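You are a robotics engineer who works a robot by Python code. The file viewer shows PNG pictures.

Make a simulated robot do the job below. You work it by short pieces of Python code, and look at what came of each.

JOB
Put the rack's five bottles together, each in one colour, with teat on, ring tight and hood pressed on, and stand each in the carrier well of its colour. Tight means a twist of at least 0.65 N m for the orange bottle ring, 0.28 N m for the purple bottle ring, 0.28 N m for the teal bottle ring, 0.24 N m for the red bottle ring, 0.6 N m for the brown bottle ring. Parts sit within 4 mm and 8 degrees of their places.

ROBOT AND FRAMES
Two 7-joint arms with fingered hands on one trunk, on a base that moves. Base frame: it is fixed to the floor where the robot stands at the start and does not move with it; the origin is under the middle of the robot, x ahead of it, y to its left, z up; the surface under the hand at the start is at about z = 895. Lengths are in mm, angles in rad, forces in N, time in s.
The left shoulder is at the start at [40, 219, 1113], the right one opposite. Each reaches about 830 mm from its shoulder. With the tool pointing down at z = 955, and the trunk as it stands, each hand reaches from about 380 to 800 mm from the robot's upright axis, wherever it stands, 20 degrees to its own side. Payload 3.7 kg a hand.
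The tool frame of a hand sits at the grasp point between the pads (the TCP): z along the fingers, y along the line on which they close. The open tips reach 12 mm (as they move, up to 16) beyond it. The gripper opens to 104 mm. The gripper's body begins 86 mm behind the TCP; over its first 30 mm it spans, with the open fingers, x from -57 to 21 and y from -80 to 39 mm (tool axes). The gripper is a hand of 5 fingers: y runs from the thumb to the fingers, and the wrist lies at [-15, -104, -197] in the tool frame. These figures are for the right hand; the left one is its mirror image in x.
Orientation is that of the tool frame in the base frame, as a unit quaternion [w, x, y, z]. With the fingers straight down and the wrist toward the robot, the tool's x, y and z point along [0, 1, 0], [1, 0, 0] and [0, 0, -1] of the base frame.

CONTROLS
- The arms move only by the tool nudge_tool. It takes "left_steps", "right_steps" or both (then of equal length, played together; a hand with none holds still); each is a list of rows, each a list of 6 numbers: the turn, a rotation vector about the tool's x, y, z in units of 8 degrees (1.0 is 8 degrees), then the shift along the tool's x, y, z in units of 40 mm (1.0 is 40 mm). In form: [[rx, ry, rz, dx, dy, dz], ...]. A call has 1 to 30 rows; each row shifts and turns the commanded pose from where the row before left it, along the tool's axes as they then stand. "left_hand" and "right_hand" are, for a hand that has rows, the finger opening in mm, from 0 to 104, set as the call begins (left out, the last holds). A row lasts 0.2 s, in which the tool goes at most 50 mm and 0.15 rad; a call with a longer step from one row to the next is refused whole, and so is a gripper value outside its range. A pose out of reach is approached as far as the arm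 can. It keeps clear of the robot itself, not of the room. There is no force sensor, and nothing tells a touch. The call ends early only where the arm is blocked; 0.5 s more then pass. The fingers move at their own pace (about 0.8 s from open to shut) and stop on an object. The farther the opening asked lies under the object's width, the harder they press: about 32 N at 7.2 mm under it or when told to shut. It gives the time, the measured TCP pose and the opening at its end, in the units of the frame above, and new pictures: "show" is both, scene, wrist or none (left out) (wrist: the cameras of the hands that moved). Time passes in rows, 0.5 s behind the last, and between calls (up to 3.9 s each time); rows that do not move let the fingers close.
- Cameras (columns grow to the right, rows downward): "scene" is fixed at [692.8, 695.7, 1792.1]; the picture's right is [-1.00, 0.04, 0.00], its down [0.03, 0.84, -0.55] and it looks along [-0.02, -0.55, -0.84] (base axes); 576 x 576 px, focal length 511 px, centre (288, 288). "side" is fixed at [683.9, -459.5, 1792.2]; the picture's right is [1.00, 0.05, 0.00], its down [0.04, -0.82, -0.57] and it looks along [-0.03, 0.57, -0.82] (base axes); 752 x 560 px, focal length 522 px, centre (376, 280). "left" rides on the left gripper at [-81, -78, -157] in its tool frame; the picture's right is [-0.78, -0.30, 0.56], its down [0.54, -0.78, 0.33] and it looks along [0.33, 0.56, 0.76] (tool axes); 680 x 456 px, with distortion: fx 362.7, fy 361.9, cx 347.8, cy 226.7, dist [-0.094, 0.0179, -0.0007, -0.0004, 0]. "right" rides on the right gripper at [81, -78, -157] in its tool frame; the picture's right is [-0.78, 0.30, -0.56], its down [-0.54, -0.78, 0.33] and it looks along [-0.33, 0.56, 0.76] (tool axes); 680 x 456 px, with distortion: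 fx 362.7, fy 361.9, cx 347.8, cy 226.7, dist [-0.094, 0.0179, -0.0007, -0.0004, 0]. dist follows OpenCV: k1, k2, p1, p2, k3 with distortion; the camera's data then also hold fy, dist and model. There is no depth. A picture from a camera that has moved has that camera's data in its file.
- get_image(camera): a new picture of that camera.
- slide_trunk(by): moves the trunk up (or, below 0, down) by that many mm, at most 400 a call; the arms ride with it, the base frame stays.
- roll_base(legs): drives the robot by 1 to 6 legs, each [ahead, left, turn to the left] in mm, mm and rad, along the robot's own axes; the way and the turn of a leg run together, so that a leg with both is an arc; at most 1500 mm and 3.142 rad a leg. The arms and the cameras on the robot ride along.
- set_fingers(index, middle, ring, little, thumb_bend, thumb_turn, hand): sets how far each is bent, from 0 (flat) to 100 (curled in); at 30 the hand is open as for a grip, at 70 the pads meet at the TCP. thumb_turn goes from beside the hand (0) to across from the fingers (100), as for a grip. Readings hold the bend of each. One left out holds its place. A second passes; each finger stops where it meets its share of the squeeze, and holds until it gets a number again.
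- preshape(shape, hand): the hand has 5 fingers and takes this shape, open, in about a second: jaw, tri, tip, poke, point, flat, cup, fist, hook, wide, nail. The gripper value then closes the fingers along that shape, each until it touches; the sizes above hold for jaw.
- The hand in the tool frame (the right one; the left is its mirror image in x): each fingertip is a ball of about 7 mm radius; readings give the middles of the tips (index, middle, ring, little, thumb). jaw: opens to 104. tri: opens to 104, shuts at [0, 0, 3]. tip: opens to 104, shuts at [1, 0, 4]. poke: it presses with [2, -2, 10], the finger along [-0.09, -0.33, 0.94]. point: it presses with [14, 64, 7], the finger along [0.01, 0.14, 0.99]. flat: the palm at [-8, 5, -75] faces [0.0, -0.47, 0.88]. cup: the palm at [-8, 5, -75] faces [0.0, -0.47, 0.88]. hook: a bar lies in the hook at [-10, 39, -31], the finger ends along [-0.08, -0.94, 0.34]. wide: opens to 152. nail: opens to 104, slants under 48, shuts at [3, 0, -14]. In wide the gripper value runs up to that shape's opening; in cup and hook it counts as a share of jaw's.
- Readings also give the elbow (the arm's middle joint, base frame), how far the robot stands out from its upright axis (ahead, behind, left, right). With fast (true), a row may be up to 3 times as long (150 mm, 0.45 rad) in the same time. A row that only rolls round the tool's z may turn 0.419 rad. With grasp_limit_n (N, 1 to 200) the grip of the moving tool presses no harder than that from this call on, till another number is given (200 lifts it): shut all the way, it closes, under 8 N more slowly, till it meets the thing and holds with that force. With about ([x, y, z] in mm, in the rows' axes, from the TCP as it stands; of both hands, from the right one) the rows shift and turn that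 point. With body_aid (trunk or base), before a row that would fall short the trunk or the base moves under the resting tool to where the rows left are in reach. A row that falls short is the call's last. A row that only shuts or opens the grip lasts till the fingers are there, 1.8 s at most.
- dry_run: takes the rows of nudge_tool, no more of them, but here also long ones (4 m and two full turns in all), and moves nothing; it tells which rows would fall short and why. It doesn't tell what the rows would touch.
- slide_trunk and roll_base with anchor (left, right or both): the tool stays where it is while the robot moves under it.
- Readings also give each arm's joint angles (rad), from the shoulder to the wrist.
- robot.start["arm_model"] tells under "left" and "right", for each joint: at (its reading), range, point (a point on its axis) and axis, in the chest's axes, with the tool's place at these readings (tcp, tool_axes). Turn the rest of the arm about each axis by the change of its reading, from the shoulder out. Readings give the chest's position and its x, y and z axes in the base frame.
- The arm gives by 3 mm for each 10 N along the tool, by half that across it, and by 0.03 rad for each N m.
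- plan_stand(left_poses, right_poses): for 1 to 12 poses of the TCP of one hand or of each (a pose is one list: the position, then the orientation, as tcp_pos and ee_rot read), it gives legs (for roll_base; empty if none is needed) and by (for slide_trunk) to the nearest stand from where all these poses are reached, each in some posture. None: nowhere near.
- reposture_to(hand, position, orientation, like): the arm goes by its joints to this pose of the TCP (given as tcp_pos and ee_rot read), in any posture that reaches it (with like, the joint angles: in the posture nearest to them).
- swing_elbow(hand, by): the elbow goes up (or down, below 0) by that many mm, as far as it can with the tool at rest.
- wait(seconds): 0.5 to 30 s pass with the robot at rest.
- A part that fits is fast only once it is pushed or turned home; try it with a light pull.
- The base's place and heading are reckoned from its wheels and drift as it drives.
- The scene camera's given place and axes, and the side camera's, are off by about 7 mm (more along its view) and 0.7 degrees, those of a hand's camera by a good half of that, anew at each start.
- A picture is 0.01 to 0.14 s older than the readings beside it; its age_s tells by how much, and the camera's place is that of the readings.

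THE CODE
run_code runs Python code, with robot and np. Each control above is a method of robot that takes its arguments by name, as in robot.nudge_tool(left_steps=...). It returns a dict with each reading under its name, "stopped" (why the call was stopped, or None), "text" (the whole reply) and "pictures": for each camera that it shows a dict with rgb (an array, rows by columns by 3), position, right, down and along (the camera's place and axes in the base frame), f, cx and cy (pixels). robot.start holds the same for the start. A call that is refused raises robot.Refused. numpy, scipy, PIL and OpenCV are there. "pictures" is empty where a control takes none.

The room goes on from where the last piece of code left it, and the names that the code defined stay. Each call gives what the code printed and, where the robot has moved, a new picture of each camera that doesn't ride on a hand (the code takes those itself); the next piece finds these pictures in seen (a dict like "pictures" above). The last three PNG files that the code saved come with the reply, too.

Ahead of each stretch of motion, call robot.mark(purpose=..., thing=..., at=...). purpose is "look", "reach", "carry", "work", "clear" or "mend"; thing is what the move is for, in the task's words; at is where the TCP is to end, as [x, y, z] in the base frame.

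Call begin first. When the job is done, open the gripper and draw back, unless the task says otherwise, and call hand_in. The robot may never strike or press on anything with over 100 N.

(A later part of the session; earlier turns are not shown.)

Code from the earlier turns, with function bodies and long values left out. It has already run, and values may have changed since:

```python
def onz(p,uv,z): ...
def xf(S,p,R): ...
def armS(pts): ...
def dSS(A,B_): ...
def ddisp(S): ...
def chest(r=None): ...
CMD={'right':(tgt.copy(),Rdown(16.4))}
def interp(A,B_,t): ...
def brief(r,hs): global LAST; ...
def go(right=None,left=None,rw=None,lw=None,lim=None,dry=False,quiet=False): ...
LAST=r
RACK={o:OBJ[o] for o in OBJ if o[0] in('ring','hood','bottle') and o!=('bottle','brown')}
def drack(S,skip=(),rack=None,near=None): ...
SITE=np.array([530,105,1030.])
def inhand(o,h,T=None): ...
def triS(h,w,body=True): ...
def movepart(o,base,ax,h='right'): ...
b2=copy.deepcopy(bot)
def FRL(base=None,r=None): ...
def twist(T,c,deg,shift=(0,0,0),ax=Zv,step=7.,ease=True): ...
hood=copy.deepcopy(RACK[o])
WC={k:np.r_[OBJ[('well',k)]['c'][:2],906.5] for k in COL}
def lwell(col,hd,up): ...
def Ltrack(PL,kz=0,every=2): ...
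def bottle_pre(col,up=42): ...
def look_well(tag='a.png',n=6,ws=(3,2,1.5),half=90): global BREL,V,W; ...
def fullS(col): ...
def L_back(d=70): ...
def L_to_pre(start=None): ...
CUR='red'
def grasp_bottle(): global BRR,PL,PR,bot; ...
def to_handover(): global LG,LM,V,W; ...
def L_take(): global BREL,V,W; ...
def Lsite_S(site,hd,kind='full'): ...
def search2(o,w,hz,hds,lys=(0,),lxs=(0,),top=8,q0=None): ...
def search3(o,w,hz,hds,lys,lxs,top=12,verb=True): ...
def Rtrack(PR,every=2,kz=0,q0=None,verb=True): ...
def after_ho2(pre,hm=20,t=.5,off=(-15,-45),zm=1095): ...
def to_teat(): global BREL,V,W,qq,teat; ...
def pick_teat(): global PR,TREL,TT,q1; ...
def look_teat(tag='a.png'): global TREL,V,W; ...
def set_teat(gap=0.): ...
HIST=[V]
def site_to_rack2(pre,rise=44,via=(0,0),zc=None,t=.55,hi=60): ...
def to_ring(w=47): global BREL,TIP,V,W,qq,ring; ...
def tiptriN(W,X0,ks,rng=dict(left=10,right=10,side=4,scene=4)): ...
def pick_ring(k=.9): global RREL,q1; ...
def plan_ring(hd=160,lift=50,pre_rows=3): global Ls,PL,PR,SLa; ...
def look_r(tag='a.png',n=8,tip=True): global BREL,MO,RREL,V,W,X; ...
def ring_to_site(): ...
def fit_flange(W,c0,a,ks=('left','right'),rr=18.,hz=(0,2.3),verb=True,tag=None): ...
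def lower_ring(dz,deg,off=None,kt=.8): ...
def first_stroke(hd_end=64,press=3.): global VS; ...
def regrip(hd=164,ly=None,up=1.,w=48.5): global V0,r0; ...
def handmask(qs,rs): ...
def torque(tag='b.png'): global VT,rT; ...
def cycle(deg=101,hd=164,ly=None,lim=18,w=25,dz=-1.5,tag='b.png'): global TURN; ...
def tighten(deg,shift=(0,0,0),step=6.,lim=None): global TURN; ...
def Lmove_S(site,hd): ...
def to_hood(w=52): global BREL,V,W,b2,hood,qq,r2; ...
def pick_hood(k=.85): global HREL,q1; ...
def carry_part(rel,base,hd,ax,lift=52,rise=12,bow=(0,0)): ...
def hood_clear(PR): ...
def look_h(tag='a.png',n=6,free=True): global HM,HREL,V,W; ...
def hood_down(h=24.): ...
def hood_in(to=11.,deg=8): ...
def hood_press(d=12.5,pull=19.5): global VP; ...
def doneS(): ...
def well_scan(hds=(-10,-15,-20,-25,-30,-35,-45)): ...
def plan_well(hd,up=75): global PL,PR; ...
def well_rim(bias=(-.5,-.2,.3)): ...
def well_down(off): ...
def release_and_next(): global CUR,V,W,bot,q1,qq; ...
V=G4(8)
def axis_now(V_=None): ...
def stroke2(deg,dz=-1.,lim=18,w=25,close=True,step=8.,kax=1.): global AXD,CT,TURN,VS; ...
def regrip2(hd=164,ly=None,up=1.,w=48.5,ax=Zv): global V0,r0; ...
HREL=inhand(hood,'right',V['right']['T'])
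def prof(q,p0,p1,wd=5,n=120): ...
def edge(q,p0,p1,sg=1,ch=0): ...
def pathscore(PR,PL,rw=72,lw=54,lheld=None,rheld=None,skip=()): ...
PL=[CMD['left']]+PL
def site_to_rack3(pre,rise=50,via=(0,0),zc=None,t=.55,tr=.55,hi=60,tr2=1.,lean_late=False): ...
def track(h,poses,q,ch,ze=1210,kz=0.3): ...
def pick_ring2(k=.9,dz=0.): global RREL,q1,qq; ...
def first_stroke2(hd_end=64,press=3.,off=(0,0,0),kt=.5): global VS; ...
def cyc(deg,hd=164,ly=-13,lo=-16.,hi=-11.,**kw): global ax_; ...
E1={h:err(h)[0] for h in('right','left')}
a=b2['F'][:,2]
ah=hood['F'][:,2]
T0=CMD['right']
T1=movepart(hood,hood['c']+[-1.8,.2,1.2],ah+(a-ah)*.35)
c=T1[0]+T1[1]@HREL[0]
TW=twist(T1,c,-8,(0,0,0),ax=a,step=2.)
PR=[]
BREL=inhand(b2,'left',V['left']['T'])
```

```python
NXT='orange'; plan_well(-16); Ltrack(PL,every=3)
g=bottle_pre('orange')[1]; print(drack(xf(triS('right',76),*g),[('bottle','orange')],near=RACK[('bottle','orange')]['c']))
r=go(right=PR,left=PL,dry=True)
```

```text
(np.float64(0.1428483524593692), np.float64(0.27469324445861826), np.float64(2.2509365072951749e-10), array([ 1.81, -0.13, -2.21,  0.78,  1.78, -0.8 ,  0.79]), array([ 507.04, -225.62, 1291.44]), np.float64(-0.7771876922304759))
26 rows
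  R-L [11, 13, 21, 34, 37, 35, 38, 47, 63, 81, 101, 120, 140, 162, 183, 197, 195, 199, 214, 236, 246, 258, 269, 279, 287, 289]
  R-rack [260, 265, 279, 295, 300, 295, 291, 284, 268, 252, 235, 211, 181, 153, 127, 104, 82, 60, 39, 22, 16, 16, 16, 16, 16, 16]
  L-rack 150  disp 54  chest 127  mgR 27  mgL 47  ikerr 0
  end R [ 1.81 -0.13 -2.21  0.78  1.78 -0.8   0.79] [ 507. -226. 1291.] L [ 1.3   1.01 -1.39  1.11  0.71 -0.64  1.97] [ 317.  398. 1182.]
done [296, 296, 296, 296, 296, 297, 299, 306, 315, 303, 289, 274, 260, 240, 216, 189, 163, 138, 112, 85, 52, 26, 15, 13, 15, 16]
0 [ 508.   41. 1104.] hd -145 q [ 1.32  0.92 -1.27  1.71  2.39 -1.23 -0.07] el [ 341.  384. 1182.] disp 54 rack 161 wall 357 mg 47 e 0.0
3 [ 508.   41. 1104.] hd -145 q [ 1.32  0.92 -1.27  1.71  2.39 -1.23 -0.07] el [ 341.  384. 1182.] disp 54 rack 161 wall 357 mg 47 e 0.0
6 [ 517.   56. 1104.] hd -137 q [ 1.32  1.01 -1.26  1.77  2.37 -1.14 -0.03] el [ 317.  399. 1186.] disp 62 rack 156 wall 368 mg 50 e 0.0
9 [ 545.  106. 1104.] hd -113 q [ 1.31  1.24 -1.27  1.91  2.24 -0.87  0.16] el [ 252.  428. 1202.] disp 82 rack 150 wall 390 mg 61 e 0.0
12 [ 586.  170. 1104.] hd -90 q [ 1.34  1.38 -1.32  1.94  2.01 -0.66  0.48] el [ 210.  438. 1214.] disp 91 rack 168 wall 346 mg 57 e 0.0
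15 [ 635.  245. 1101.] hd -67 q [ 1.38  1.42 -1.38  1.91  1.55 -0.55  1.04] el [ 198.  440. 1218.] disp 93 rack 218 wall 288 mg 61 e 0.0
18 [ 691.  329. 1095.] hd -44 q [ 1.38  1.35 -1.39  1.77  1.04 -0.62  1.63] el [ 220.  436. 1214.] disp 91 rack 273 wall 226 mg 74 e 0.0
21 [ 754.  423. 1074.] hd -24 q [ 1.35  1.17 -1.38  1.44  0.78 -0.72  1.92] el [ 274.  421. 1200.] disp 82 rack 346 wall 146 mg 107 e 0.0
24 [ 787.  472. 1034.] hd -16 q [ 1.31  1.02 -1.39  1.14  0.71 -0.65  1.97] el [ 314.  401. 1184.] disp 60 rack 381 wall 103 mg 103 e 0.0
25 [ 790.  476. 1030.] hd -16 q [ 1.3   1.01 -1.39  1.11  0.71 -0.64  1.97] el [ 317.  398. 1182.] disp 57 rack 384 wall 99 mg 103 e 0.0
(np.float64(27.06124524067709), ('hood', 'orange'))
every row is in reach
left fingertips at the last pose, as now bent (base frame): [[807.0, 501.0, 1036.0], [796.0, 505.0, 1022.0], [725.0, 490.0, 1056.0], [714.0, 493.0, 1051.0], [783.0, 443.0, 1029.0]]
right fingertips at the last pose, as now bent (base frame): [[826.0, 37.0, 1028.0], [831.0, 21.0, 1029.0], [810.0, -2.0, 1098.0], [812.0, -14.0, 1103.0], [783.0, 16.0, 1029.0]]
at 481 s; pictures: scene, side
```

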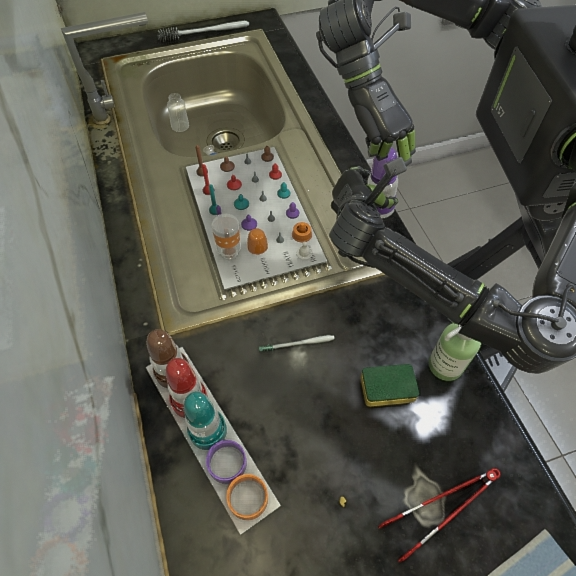

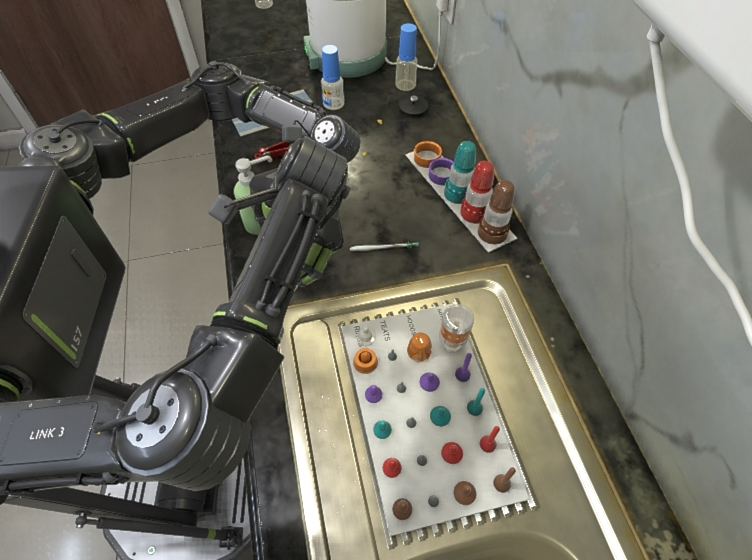

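```python
print('other things',[onz(V['side'],np.array(uv,float),895).round() for uv in ((333,106),(406,86),(413,106),(348,70),(300,150))])
def carry_to_well(hd,rw=62,need=30,by=30):
    robot.mark(purpose='carry',thing=CUR+' bottle',at=lwell(CUR,hd,0)[0].tolist())
    go(right=PR,left=PL,rw=rw)
    q_=np.array(LAST['left_joint angles']); T=lwell(CUR,hd,0); Q,e,pt=track('left',[(T[0]+[0,0,40],T[1]),T],q_,chest(),kz=0); dd=ddisp(armS(pt)); print('disp at bottom',dd)
    if dd<need:
        r=robot.swing_elbow(hand='left',by=by); brief(r,['left'])
        q_=np.array(LAST['left_joint angles']); Q,e,pt=track('left',[(T[0]+[0,0,40],T[1]),T],q_,chest(),kz=0); print('disp at bottom',ddisp(armS(pt)),Q[-1])
    look_well()
carry_to_well(-16)
```

```text
other things [array([504., 732., 895.]), array([700., 834., 895.]), array([721., 746., 895.]), array([530., 899., 895.]), array([440., 551., 895.])]
t487.3 R tcp [808.6, 21.9, 1032.1] err [2.1 1.3 0.1] mrad [-2. -6. -2.] w 61.6 q [ 1.72 -0.07 -1.92  0.79  1.46 -0.92  0.82] el [ 512. -244. 1270.] z1230.9 
t487.3 L tcp [790.7, 476.6, 1030.3] err [1.1 1.  0.6] mrad [-7.  2.  1.] w 41.5 q [ 1.29  1.01 -1.36  1.12  0.71 -0.65  1.96] el [ 314.  397. 1182.] z1230.9 
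disp at bottom 18.37845152907073
t488.5 L tcp [790.8, 476.5, 1030.6] err [1.2 0.9 0.9] mrad [-6. -0. -1.] w 41.5 q [ 1.5   1.01 -1.73  1.12  0.76 -0.57  2.12] el [ 322.  400. 1211.] z1231.0 
disp at bottom 33.44233736324712 [ 1.32  0.93 -1.71  0.99  0.56 -0.44  2.33]
left well offset [-0.24  1.29] 58; scene well offset [-0.5  0.1] 98; side well offset [0.16 0.11] 144; 
rigid base [796.9 472.8 980.5] axis [-0.05 -0.    1.  ] moved [-1.4 -0.5 -1.9 -2.7  1.3] sd [0.2 0.4 0.4 0.3 0.4] cost/n 0.075 off [[0.0, -0.0], [0.0, -0.0]]
rigid base [797.9 473.5 980.3] axis [-0.06  0.    1.  ] moved [ 0.7  0.9 -0.2 -0.1  0.4] sd [0.2 0.2 0.2 0.2 0.1] cost/n 0.09 off [[-0.0, 0.3], [-0.2, 0.6], [0.4, -0.2]]
base-well fixed cams [ 2.6 -0.3 74. ] all [ 3.6  0.4 73.8] BREL [32.2 -1.  39.2] [-0.71  0.01 -0.71]
at 488 s; pictures: scene, side, a.png
```

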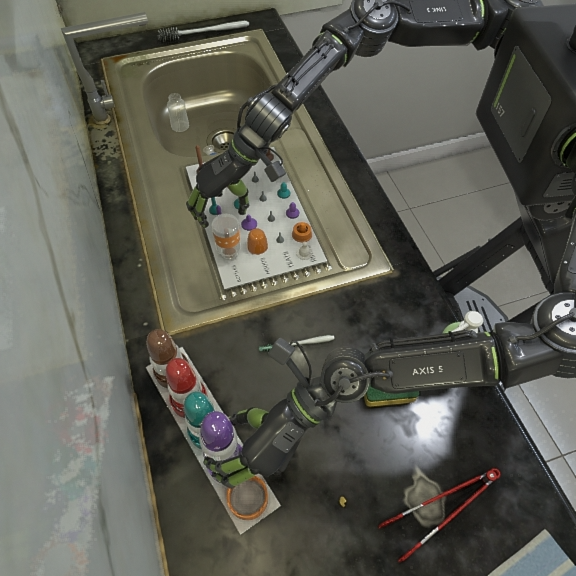

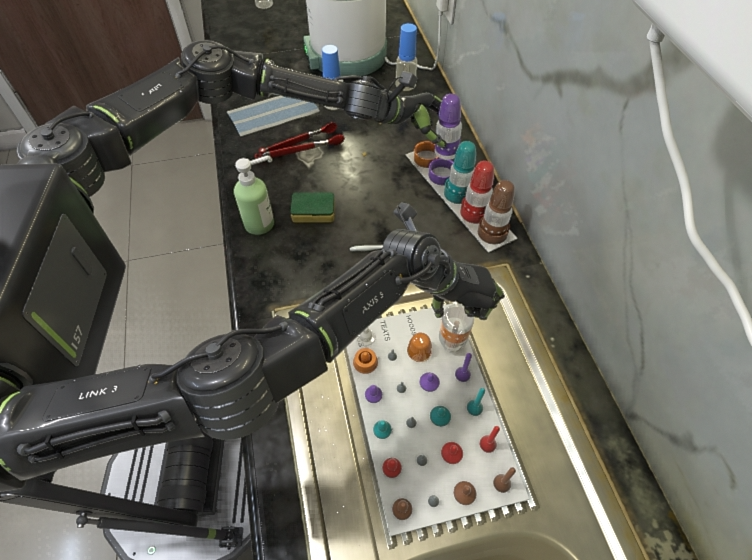

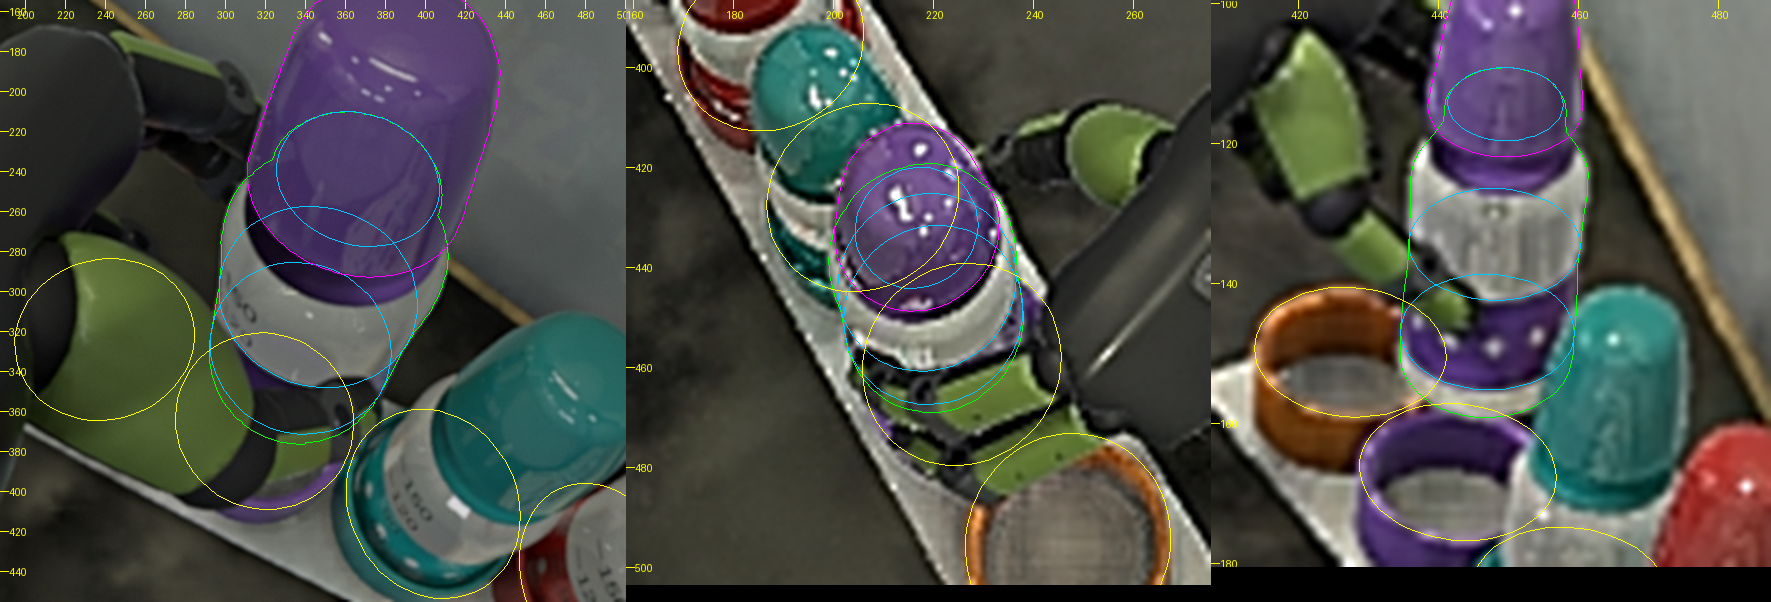

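```python
well_rim(bias=(-.4,-.2,.1))
```

```text
0 [789. 475. 987.] hd -17 q [ 1.43  0.95 -1.75  1.03  0.76 -0.53  2.12] el [ 335.  392. 1199.] disp 58 rack 378 wall 100 mg 81 e 0.0
1 [789. 475. 956.] hd -17 q [ 1.36  0.92 -1.75  0.98  0.7  -0.48  2.19] el [ 341.  386. 1184.] disp 40 rack 367 wall 100 mg 81 e 0.0
t489.9 L tcp [789.0, 474.8, 988.2] err [-0.2 -0.4  1.1] mrad [-6. -2.  0.] w 41.5 q [ 1.43  0.97 -1.73  1.06  0.76 -0.55  2.11] el [ 328.  393. 1197.] z1231.0 
left well offset [-0.26  0.89] 120; scene well offset [-0.43  0.13] 100; side well offset [0.09 0.04] 120; 
rigid base [791.2 471.3 938.7] axis [0.01 0.   1.  ] moved [-1.2 -0.7  1.1  0.8 -0.3] sd [0.2 0.4 0.4 0.3 0.4] cost/n 0.07 off [[0.0, 0.0], [0.0, 0.0]]
rigid base [793.3 472.1 937.6] axis [-0.  0.  1.] moved [ 1.3  0.8 -1.1 -0.6  0.4] sd [0.2 0.2 0.2 0.2 0.1] cost/n 0.083 off [[-0.1, 0.2], [-0.2, 0.5], [0.4, 0.1]]
base-well fixed cams [-3.  -1.8 32.2] all [-1.  -1.  31.1] BREL [32.2 -1.1 39.3] [-0.7   0.01 -0.71]
at 490 s; pictures: scene, side, a.png
```

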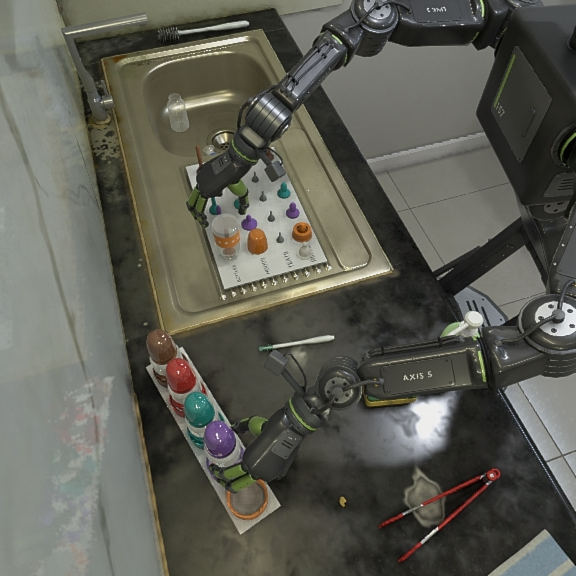

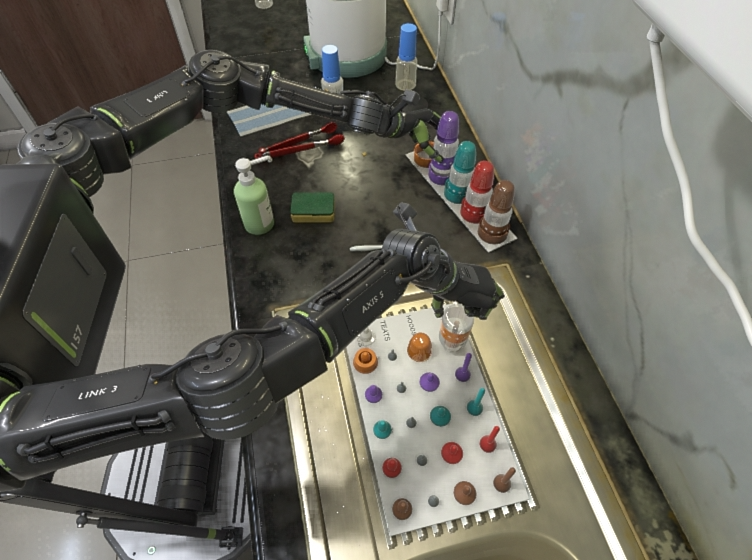

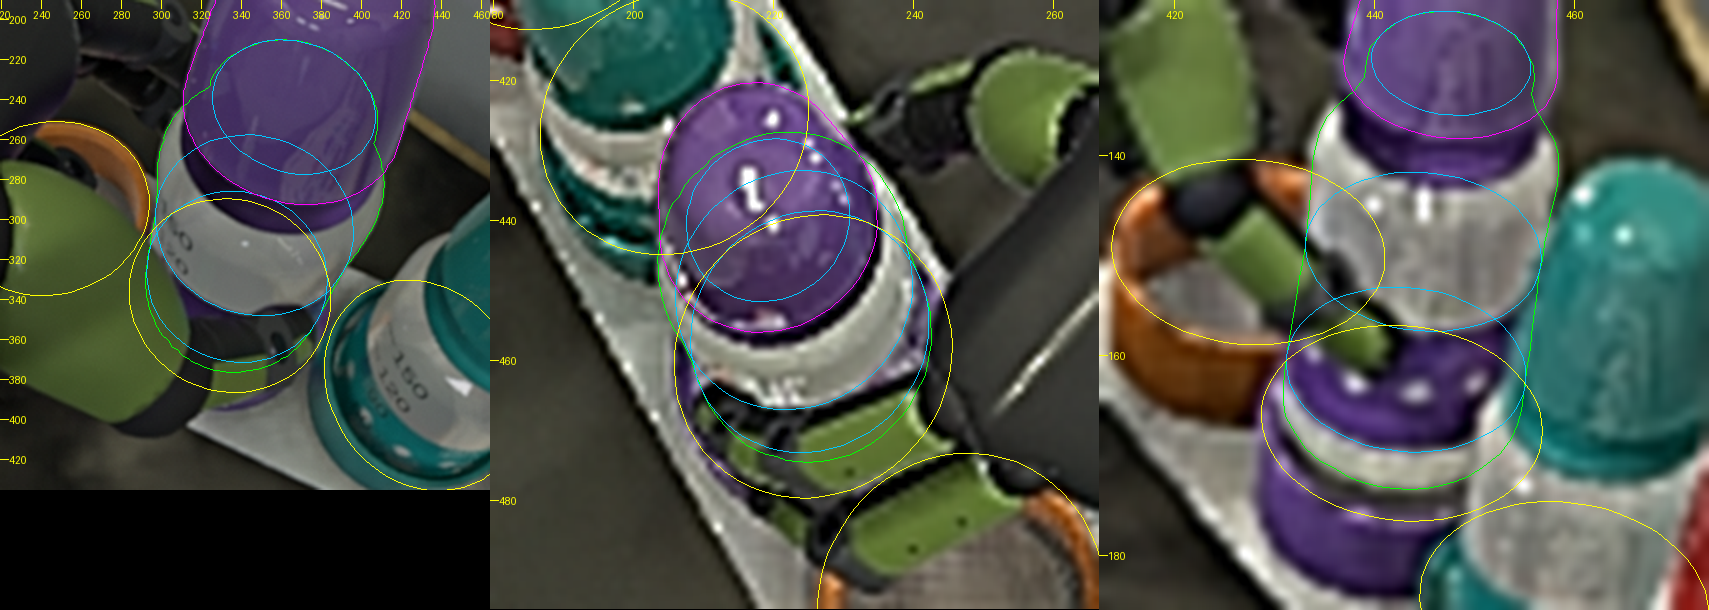

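```python
well_down((-1.5,-1.2,31.7))
```

```text
t492.1 L tcp [791.0, 475.9, 956.7] err [ 0.3 -0.5  1.3] mrad [-4. -2.  1.] w 41.5 q [ 1.35  0.93 -1.7   0.98  0.71 -0.49  2.15] el [ 336.  382. 1185.] z1231.0 
left well offset [0.7  1.14] 135; scene well offset [-0.34  0.11] 103; side well offset [ 0.07 -0.01] 118; 
rigid base [794.2 472.4 908.1] axis [0. 0. 1.] moved [-0.3 -1.4  1.5  0.2 -0.1] sd [0.3 0.5 0.5 0.4 0.5] cost/n 0.076 off [[0.0, 0.0], [0.0, 0.0]]
rigid base [794.9 473.8 906.8] axis [-0.  0.  1.] moved [ 0.6  1.4 -1.3 -0.2  0.1] sd [0.2 0.2 0.2 0.2 0.1] cost/n 0.09 off [[0.1, 0.2], [-0.0, 0.6], [0.2, 0.0]]
base-well fixed cams [-0.1 -0.7  1.6] all [0.7 0.7 0.3] BREL [31.9 -1.  39.4] [-0.71  0.01 -0.71]
at 492 s; pictures: scene, side, a.png
```

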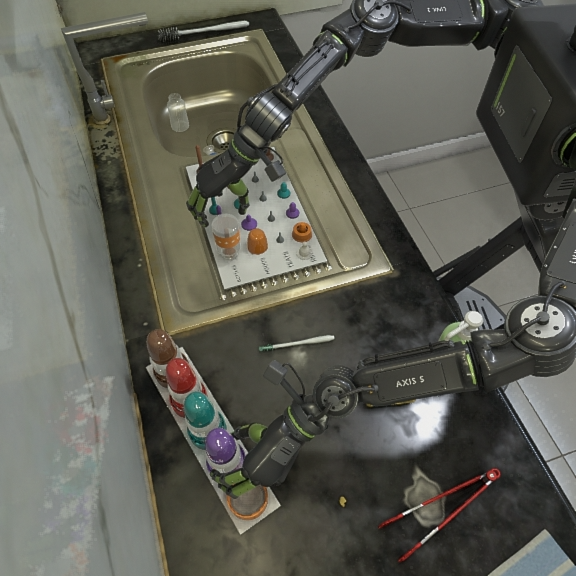

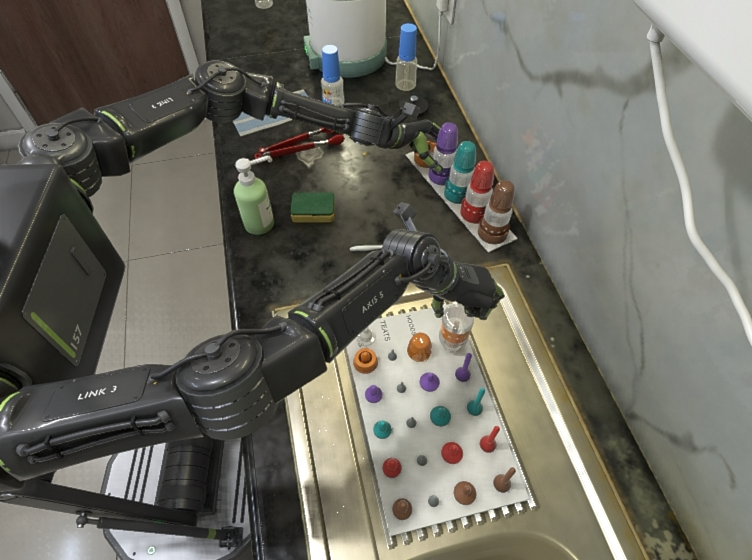

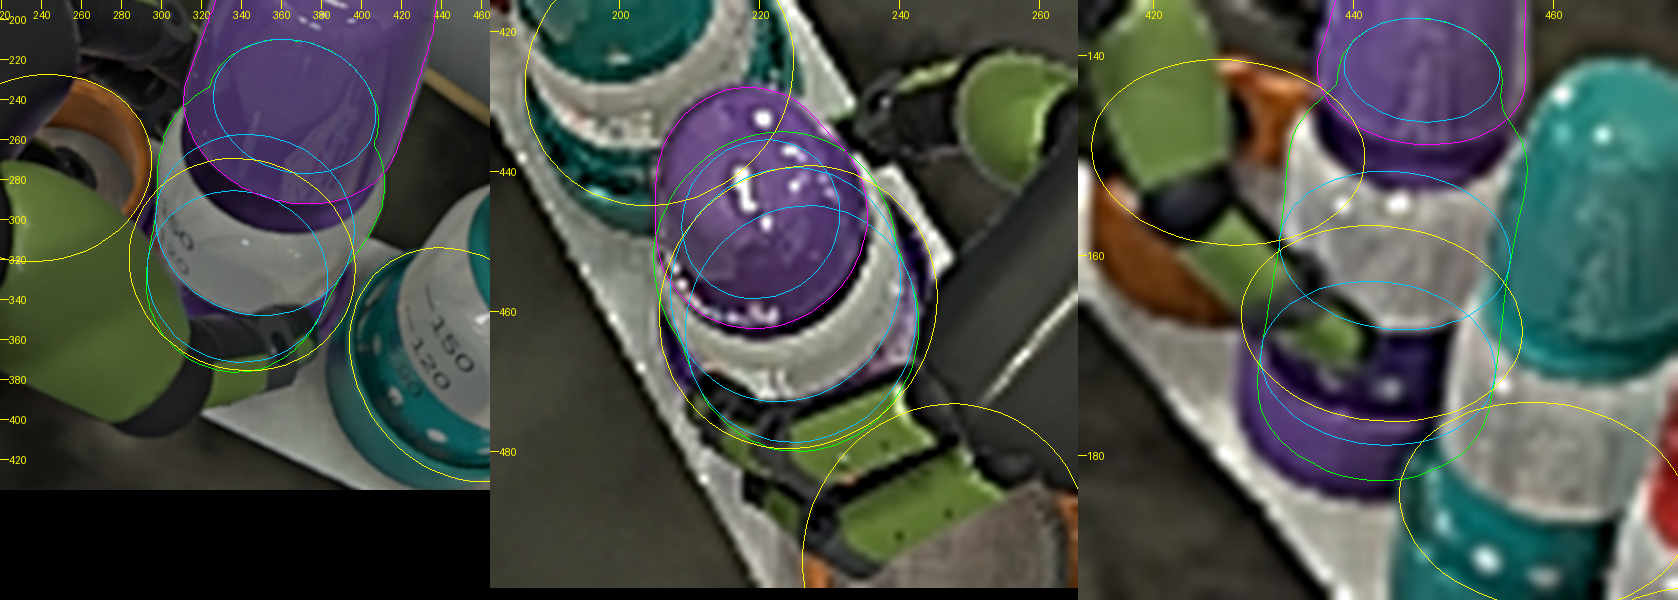

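```python
release_and_next()
```

```text
clear [np.float64(5.2), np.float64(5.2), np.float64(5.4), np.float64(7.7), np.float64(14.0), np.float64(23.9), np.float64(30.9), np.float64(33.5)] [np.float64(9.5), np.float64(9.5), np.float64(10.5), np.float64(17.7), np.float64(31.4), np.float64(47.2), np.float64(57.5), np.float64(59.5)]
locate n 399 cost/n 0.029 true-read [-0.  -0.4  0.7] true-cmd [0.8 0.9 1.4] mrad [-2.7 -5.8 -2.8]
bottle orange c [ 805.8   20.5 1006.2] axis [-0. -0. -1.] moved [-0.2 -0.   0.2 -0.2 -0.1] sd [0.2 0.1 0.3 0.1 0.1] n {'right': 283}
  cost/n 0.045 cam off {'right': [-0.0, -0.0]}
R clear (np.float64(27.06124524067709), ('hood', 'orange'))
t495.0 R tcp [806.7, 23.1, 987.9] err [1.  3.3 0.5] mrad [-2. -6. -2.] w 74.9 q [ 1.56 -0.06 -1.76  0.78  1.23 -0.94  0.83] el [ 514. -244. 1224.] z1231.2 
t495.0 L tcp [744.5, 488.9, 1005.5] err [ 1.1 -1.7  0.4] mrad [-6. -2.  0.] w 74.4 q [ 1.44  1.14 -1.7   1.26  0.74 -0.59  2.1 ] el [ 283.  414. 1209.] z1231.2 
rigid base [794.6 472.2 907.8] axis [-0. -0.  1.] moved [ 0.2 -1.   0.9  0.1 -0.2] sd [0.3 0.3 0.3 0.1 0.2] cost/n 0.083 off [[-0.4, 0.1], [-0.2, -0.2], [0.6, -0.1]]
in well [ 0.4 -0.9  1.3]
locate n 434 cost/n 0.04 true-read [ 0.6 -0.9 -0.6] true-cmd [ 0.9  2.6 -0.6] mrad [-3.  -5.3 -3.9]
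bottle in hand [ -1.8  -1.2 -19.4]
at 495 s; pictures: scene, side, a.png
```

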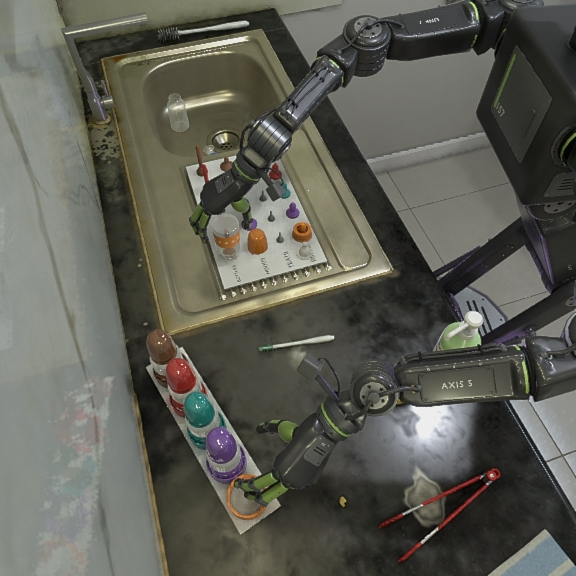

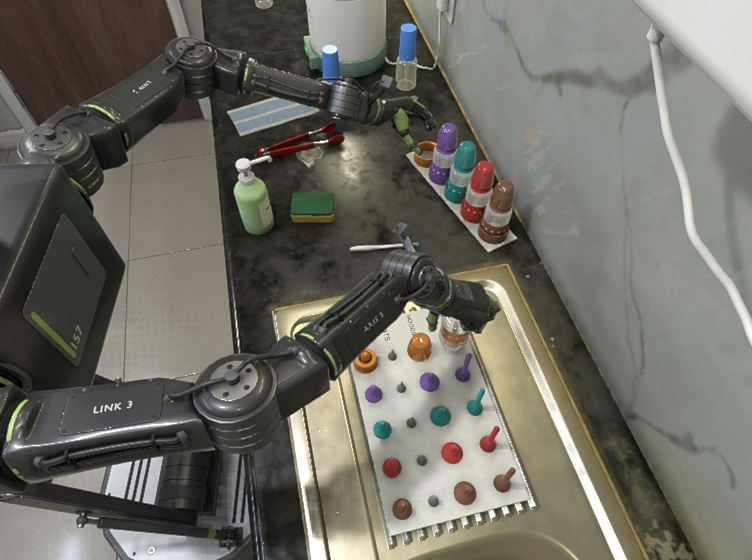

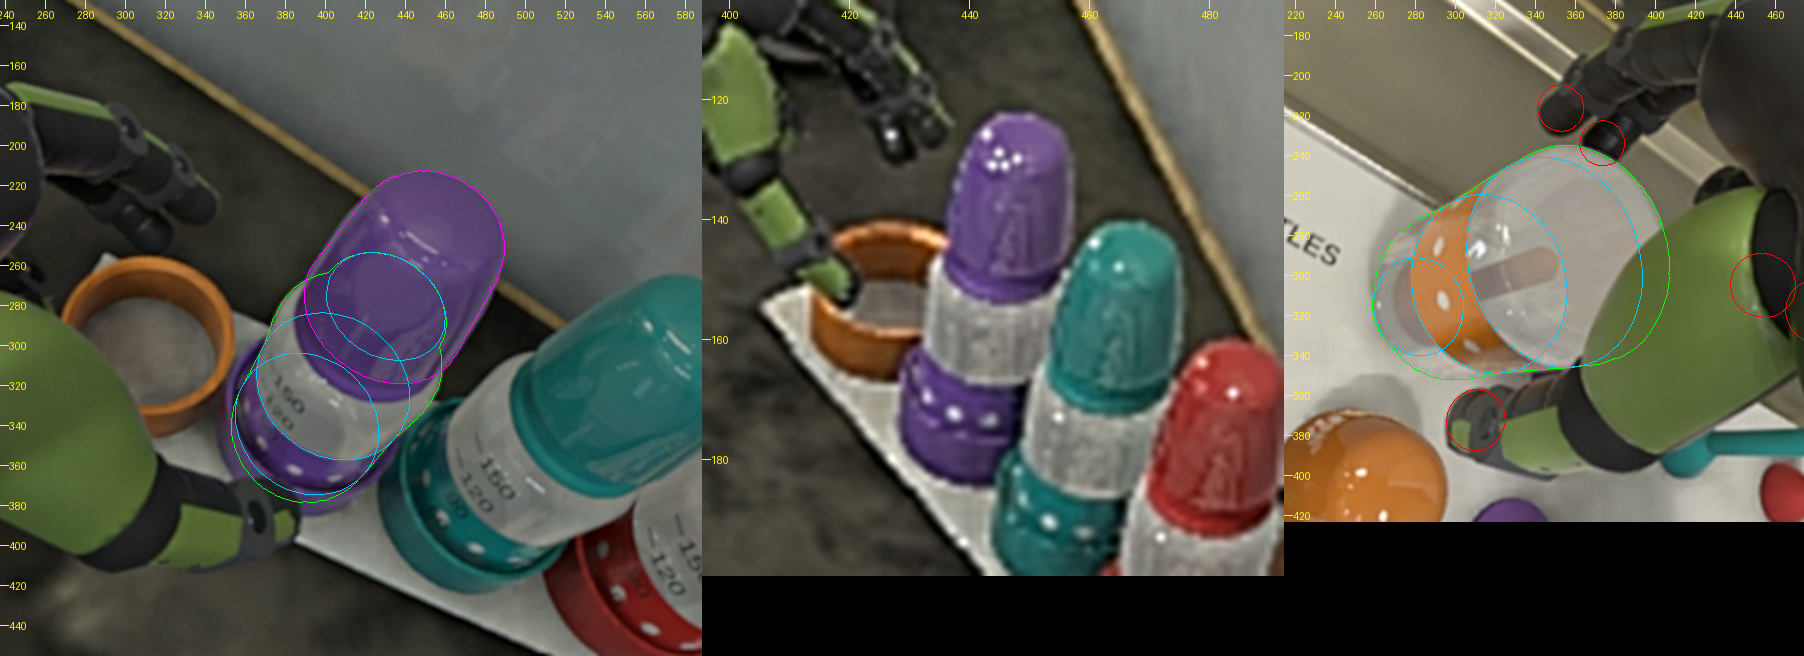

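```python
grasp_bottle(); print(Rtrack(PR,verb=False)); print('L done',[round(dSS(xf(triS('left',80),*T),doneS())) for T in PL])
r=go(right=PR,left=PL,dry=True)
```

```text
t496.3 R tcp [806.6, 23.1, 988.1] err [0.9 3.3 0.7] mrad [-2. -6. -2.] w 45.5 q [ 1.56 -0.06 -1.76  0.78  1.23 -0.94  0.83] el [ 514. -244. 1224.] z1231.2 
   tips [9.3, 32.7, 4.2] [-8.8, 32.4, 4.3] [0.1, -29.5, 3.3] [51.0, 50.0, 99.0, 100.0, 55.0, 100.0]
locate n 231 cost/n 0.061 true-read [ 0.2 -0.6 -0.3] true-cmd [ 0.4  3.  -0.1] mrad [-4.7 -5.6 -1.7]
bottle orange c [ 809.2   20.9 1007. ] axis [-0.03  0.01 -1.  ] moved [ 1.7  0.9  1.   0.5 -1.9] sd [0.2 0.1 0.3 0.1 0.2] n {'right': 244}
  cost/n 0.081 cam off {'right': [-0.0, 0.0]}
[ -2.8   2.5 -19.7] [ 0.02 -0.03  1.  ]
30 rows
  R-L [310, 314, 319, 301, 286, 267, 242, 216, 194, 174, 153, 132, 109, 92, 83, 78, 74, 71, 70, 72, 69, 68, 69, 70, 72, 74, 75, 70, 65, 63]
  R-rack [-29, -29, -29, -20, -2, 20, 35, 47, 59, 72, 80, 85, 90, 95, 100, 105, 111, 117, 124, 131, 138, 146, 154, 163, 168, 166, 166, 165, 166, 166]
  L-rack 183  disp 80  chest 71  mgR 35  mgL 33  ikerr 0
  end R [ 2.27  0.25 -2.21  2.13  0.46 -0.48 -0.68] [ 459. -346. 1422.] L [ 1.51  1.1  -1.5   1.44  2.53 -1.28  1.68] [ 296.  415. 1222.]
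(np.float64(0.1482894282700336), np.float64(0.34343), np.float64(4.8194758862013334e-11), array([ 2.27,  0.25, -2.21,  2.13,  0.46, -0.48, -0.68]), array([ 459.18, -345.96, 1422.26]), np.float64(-0.48302965976342543))
L done [34, 30, 35, 51, 73, 94, 114, 133, 152, 172, 193, 209, 204, 202]
every row is in reach
left fingertips at the last pose, as now bent (base frame): [[633.0, 153.0, 1100.0], [616.0, 153.0, 1099.0], [592.0, 216.0, 1142.0], [581.0, 221.0, 1141.0], [618.0, 162.0, 1186.0]]
right fingertips at the last pose, as now bent (base frame): [[600.0, 54.0, 1116.0], [589.0, 66.0, 1122.0], [540.0, 22.0, 1165.0], [529.0, 25.0, 1171.0], [611.0, 39.0, 1175.0]]
at 496 s; pictures: scene, side
```

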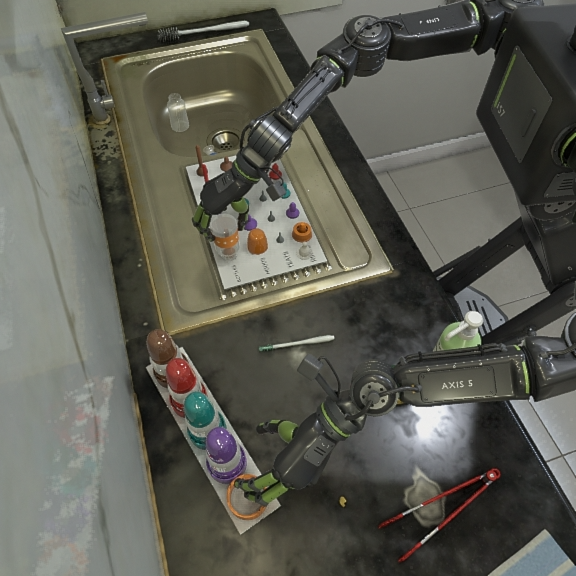

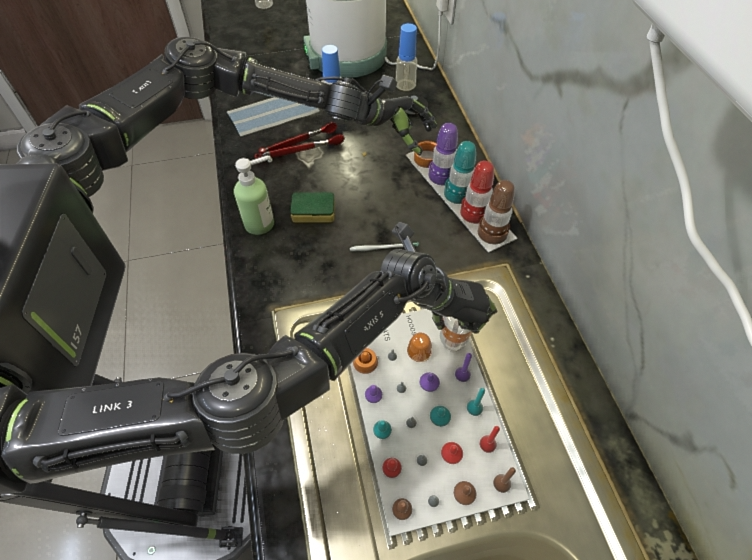

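```python
to_handover()
```

```text
t502.8 R tcp [600.4, 45.9, 1147.9] err [ 0.4  2.5 -2.1] mrad [-9. -1. -5.] w 48.0 q [ 2.28  0.22 -2.2   2.12  0.48 -0.48 -0.67] el [ 452. -343. 1427.] z1228.9 
t502.8 L tcp [619.8, 161.6, 1141.3] err [-2.2  0.1  0.7] mrad [-3. -1.  4.] w 82.1 q [ 1.53  1.12 -1.52  1.46  2.54 -1.27  1.69] el [ 291.  413. 1224.] z1228.9 
bottle orange c [ 582.4   36.7 1148.8] axis [0.79 0.61 0.01] moved [ 0.1 -0.2  1.4  0.5  0.1] sd [0.2 0.2 0.2 0.1 0.1] n {'scene': 137, 'side': 153, 'left': 228, 'right': 261}
  cost/n 0.054 cam off {'scene': [-0.4, 0.5], 'side': [0.2, -0.9], 'left': [-0.0, 0.0], 'right': [0.1, 0.4]}
L grasp [ 621.4   69.  1148.3] from [ 622.   161.5 1140.6]
at 503 s; pictures: scene, side, a.png
```

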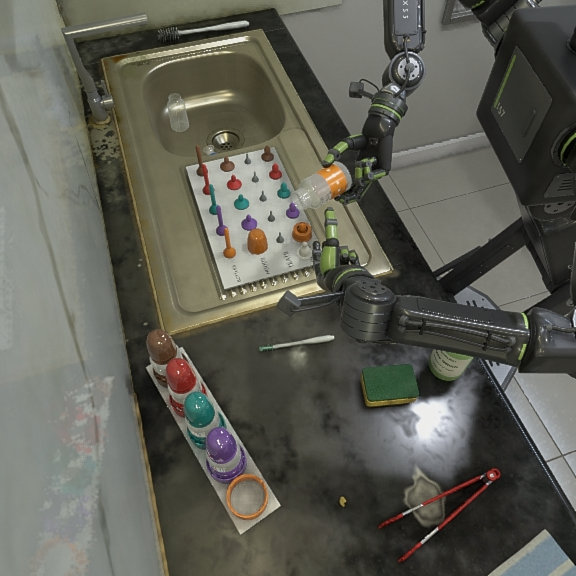

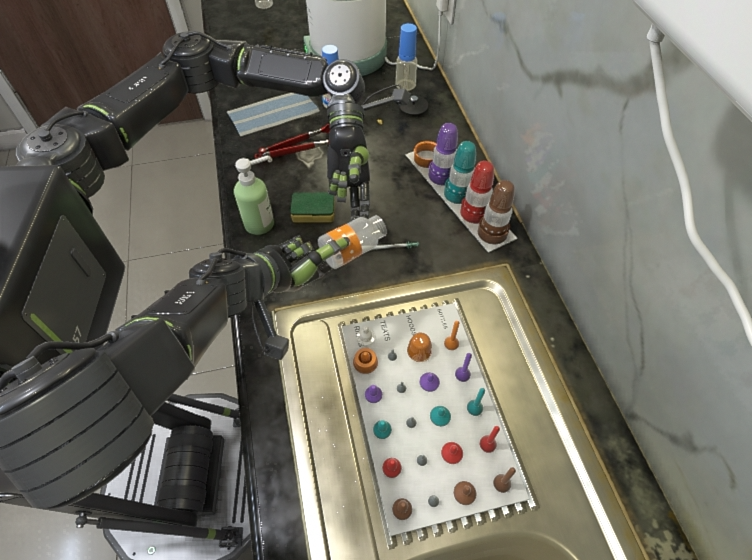

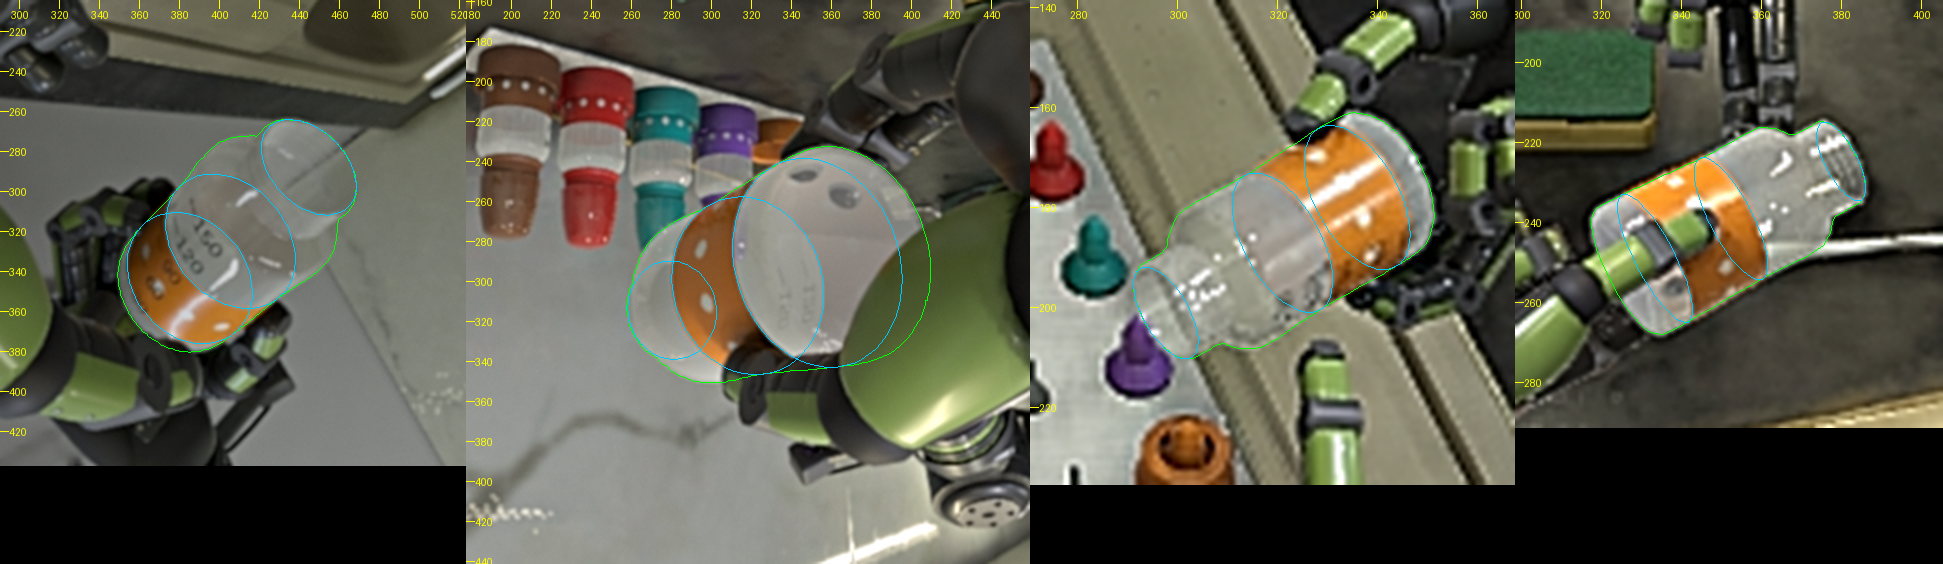

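```python
L_take()
SLA={'site':Lsite_S(SITE,-120,'bottle')[0]}
TK=('teat','T0'); search3(TK,36,11.5,range(30,166,10),(0,-5,5),(0,),top=16)
```

```text
t505.4 L tcp [621.6, 68.9, 1148.9] err [-1.1 -0.3  1.1] mrad [-4.  2. -1.] w 82.1 q [ 1.57  1.   -1.54  1.6   2.5  -1.1   1.83] el [ 324.  395. 1227.] z1228.7 
bottle axis point in L [0.4 0.1 3.1]
t506.9 L tcp [621.6, 68.5, 1148.8] err [-1.1 -0.7  1. ] mrad [ 1.  2. -1.] w 42.7 q [ 1.57  1.   -1.55  1.6   2.5  -1.1   1.83] el [ 324.  397. 1230.] z1228.7 
   tips [-7.6, 30.5, 4.7] [8.8, 32.2, 3.9] [-0.9, -31.4, 2.6] [52.0, 51.0, 99.0, 100.0, 55.0, 100.0]
bottle orange c [ 582.4   36.7 1148.4] axis [0.79 0.62 0.01] moved [-0.3  0.5 -0.1 -0.4  0.3] sd [0.2 0.2 0.2 0.1 0.1] n {'scene': 103, 'side': 134, 'left': 172, 'right': 272}
  cost/n 0.054 cam off {'scene': [-0.2, 0.2], 'side': [-0.2, -0.5], 'left': [-0.0, 0.3], 'right': [-0.3, -0.3]}
BREL [39.2 -0.1 31. ] [-0.8 -0.  -0.6]
  d 17.8 hd 30 lean 0,0 by peg plate 4.1 L {'site': 0} q [ 1.25  0.21 -1.53  1.57  0.71 -1.18  1.06]
  d 14.2 hd 40 lean 0,0 by ('ring', 'orange') plate 4.1 L {'site': 22} q [ 1.27  0.24 -1.54  1.56  0.81 -1.06  0.86]
  d 10.6 hd 140 lean 0,0 by ('ring', 'orange') plate 4.1 L {'site': 41} q [ 1.3  -0.21 -1.22  0.39  1.73 -1.61 -1.79]
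  d 9.8 hd 50 lean 0,0 by ('ring', 'orange') plate 4.1 L {'site': 43} q [ 1.27  0.27 -1.53  1.53  0.93 -0.96  0.62]
  d 18.6 hd 30 lean -5,0 by ('ring', 'orange') plate 3.3 L {'site': -10} q [ 1.25  0.17 -1.53  1.56  0.66 -1.27  1.04]
  d 14.0 hd 30 lean 5,0 by peg plate 3.7 L {'site': 14} q [ 1.24  0.25 -1.52  1.58  0.75 -1.1   1.06]
  d 14.2 hd 40 lean -5,0 by ('ring', 'orange') plate 3.3 L {'site': 13} q [ 1.29  0.21 -1.57  1.57  0.75 -1.12  0.88]
  d 14.1 hd 40 lean 5,0 by ('ring', 'orange') plate 3.7 L {'site': 33} q [ 1.24  0.28 -1.5   1.55  0.87 -1.    0.82]
  d 10.1 hd 50 lean -5,0 by ('ring', 'orange') plate 3.3 L {'site': 36} q [ 1.28  0.24 -1.55  1.56  0.84 -1.02  0.66]
  d 15.0 hd 150 lean -5,0 by ('ring', 'orange') plate 3.3 L {'site': 43} q [ 1.31 -0.21 -1.24  0.39  1.75 -1.64 -1.97]
  d 9.4 hd 140 lean -5,0 by ('ring', 'orange') plate 3.3 L {'site': 41} q [ 1.26 -0.07 -1.25  0.66  1.77 -1.51 -1.71]
  d 8.7 hd 50 lean 5,0 by ('ring', 'orange') plate 3.7 L {'site': 52} q [ 1.25  0.29 -1.5   1.5   1.02 -0.92  0.55]
  d 6.2 hd 130 lean 5,0 by ('ring', 'orange') plate 3.7 L {'site': 44} q [ 1.31 -0.21 -1.22  0.37  1.75 -1.58 -1.61]
  d 5.2 hd 130 lean 0,0 by ('ring', 'orange') plate 4.1 L {'site': 42} q [ 1.27 -0.07 -1.26  0.66  1.77 -1.48 -1.52]
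  d 5.4 hd 60 lean -5,0 by ('ring', 'orange') plate 3.3 L {'site': 49} q [ 1.29  0.27 -1.55  1.53  0.97 -0.93  0.41]
  d 4.4 hd 60 lean 0,0 by ('ring', 'orange') plate 4.1 L {'site': 55} q [ 1.27  0.28 -1.51  1.49  1.08 -0.9   0.33]
at 507 s; pictures: scene, side, a.png
```

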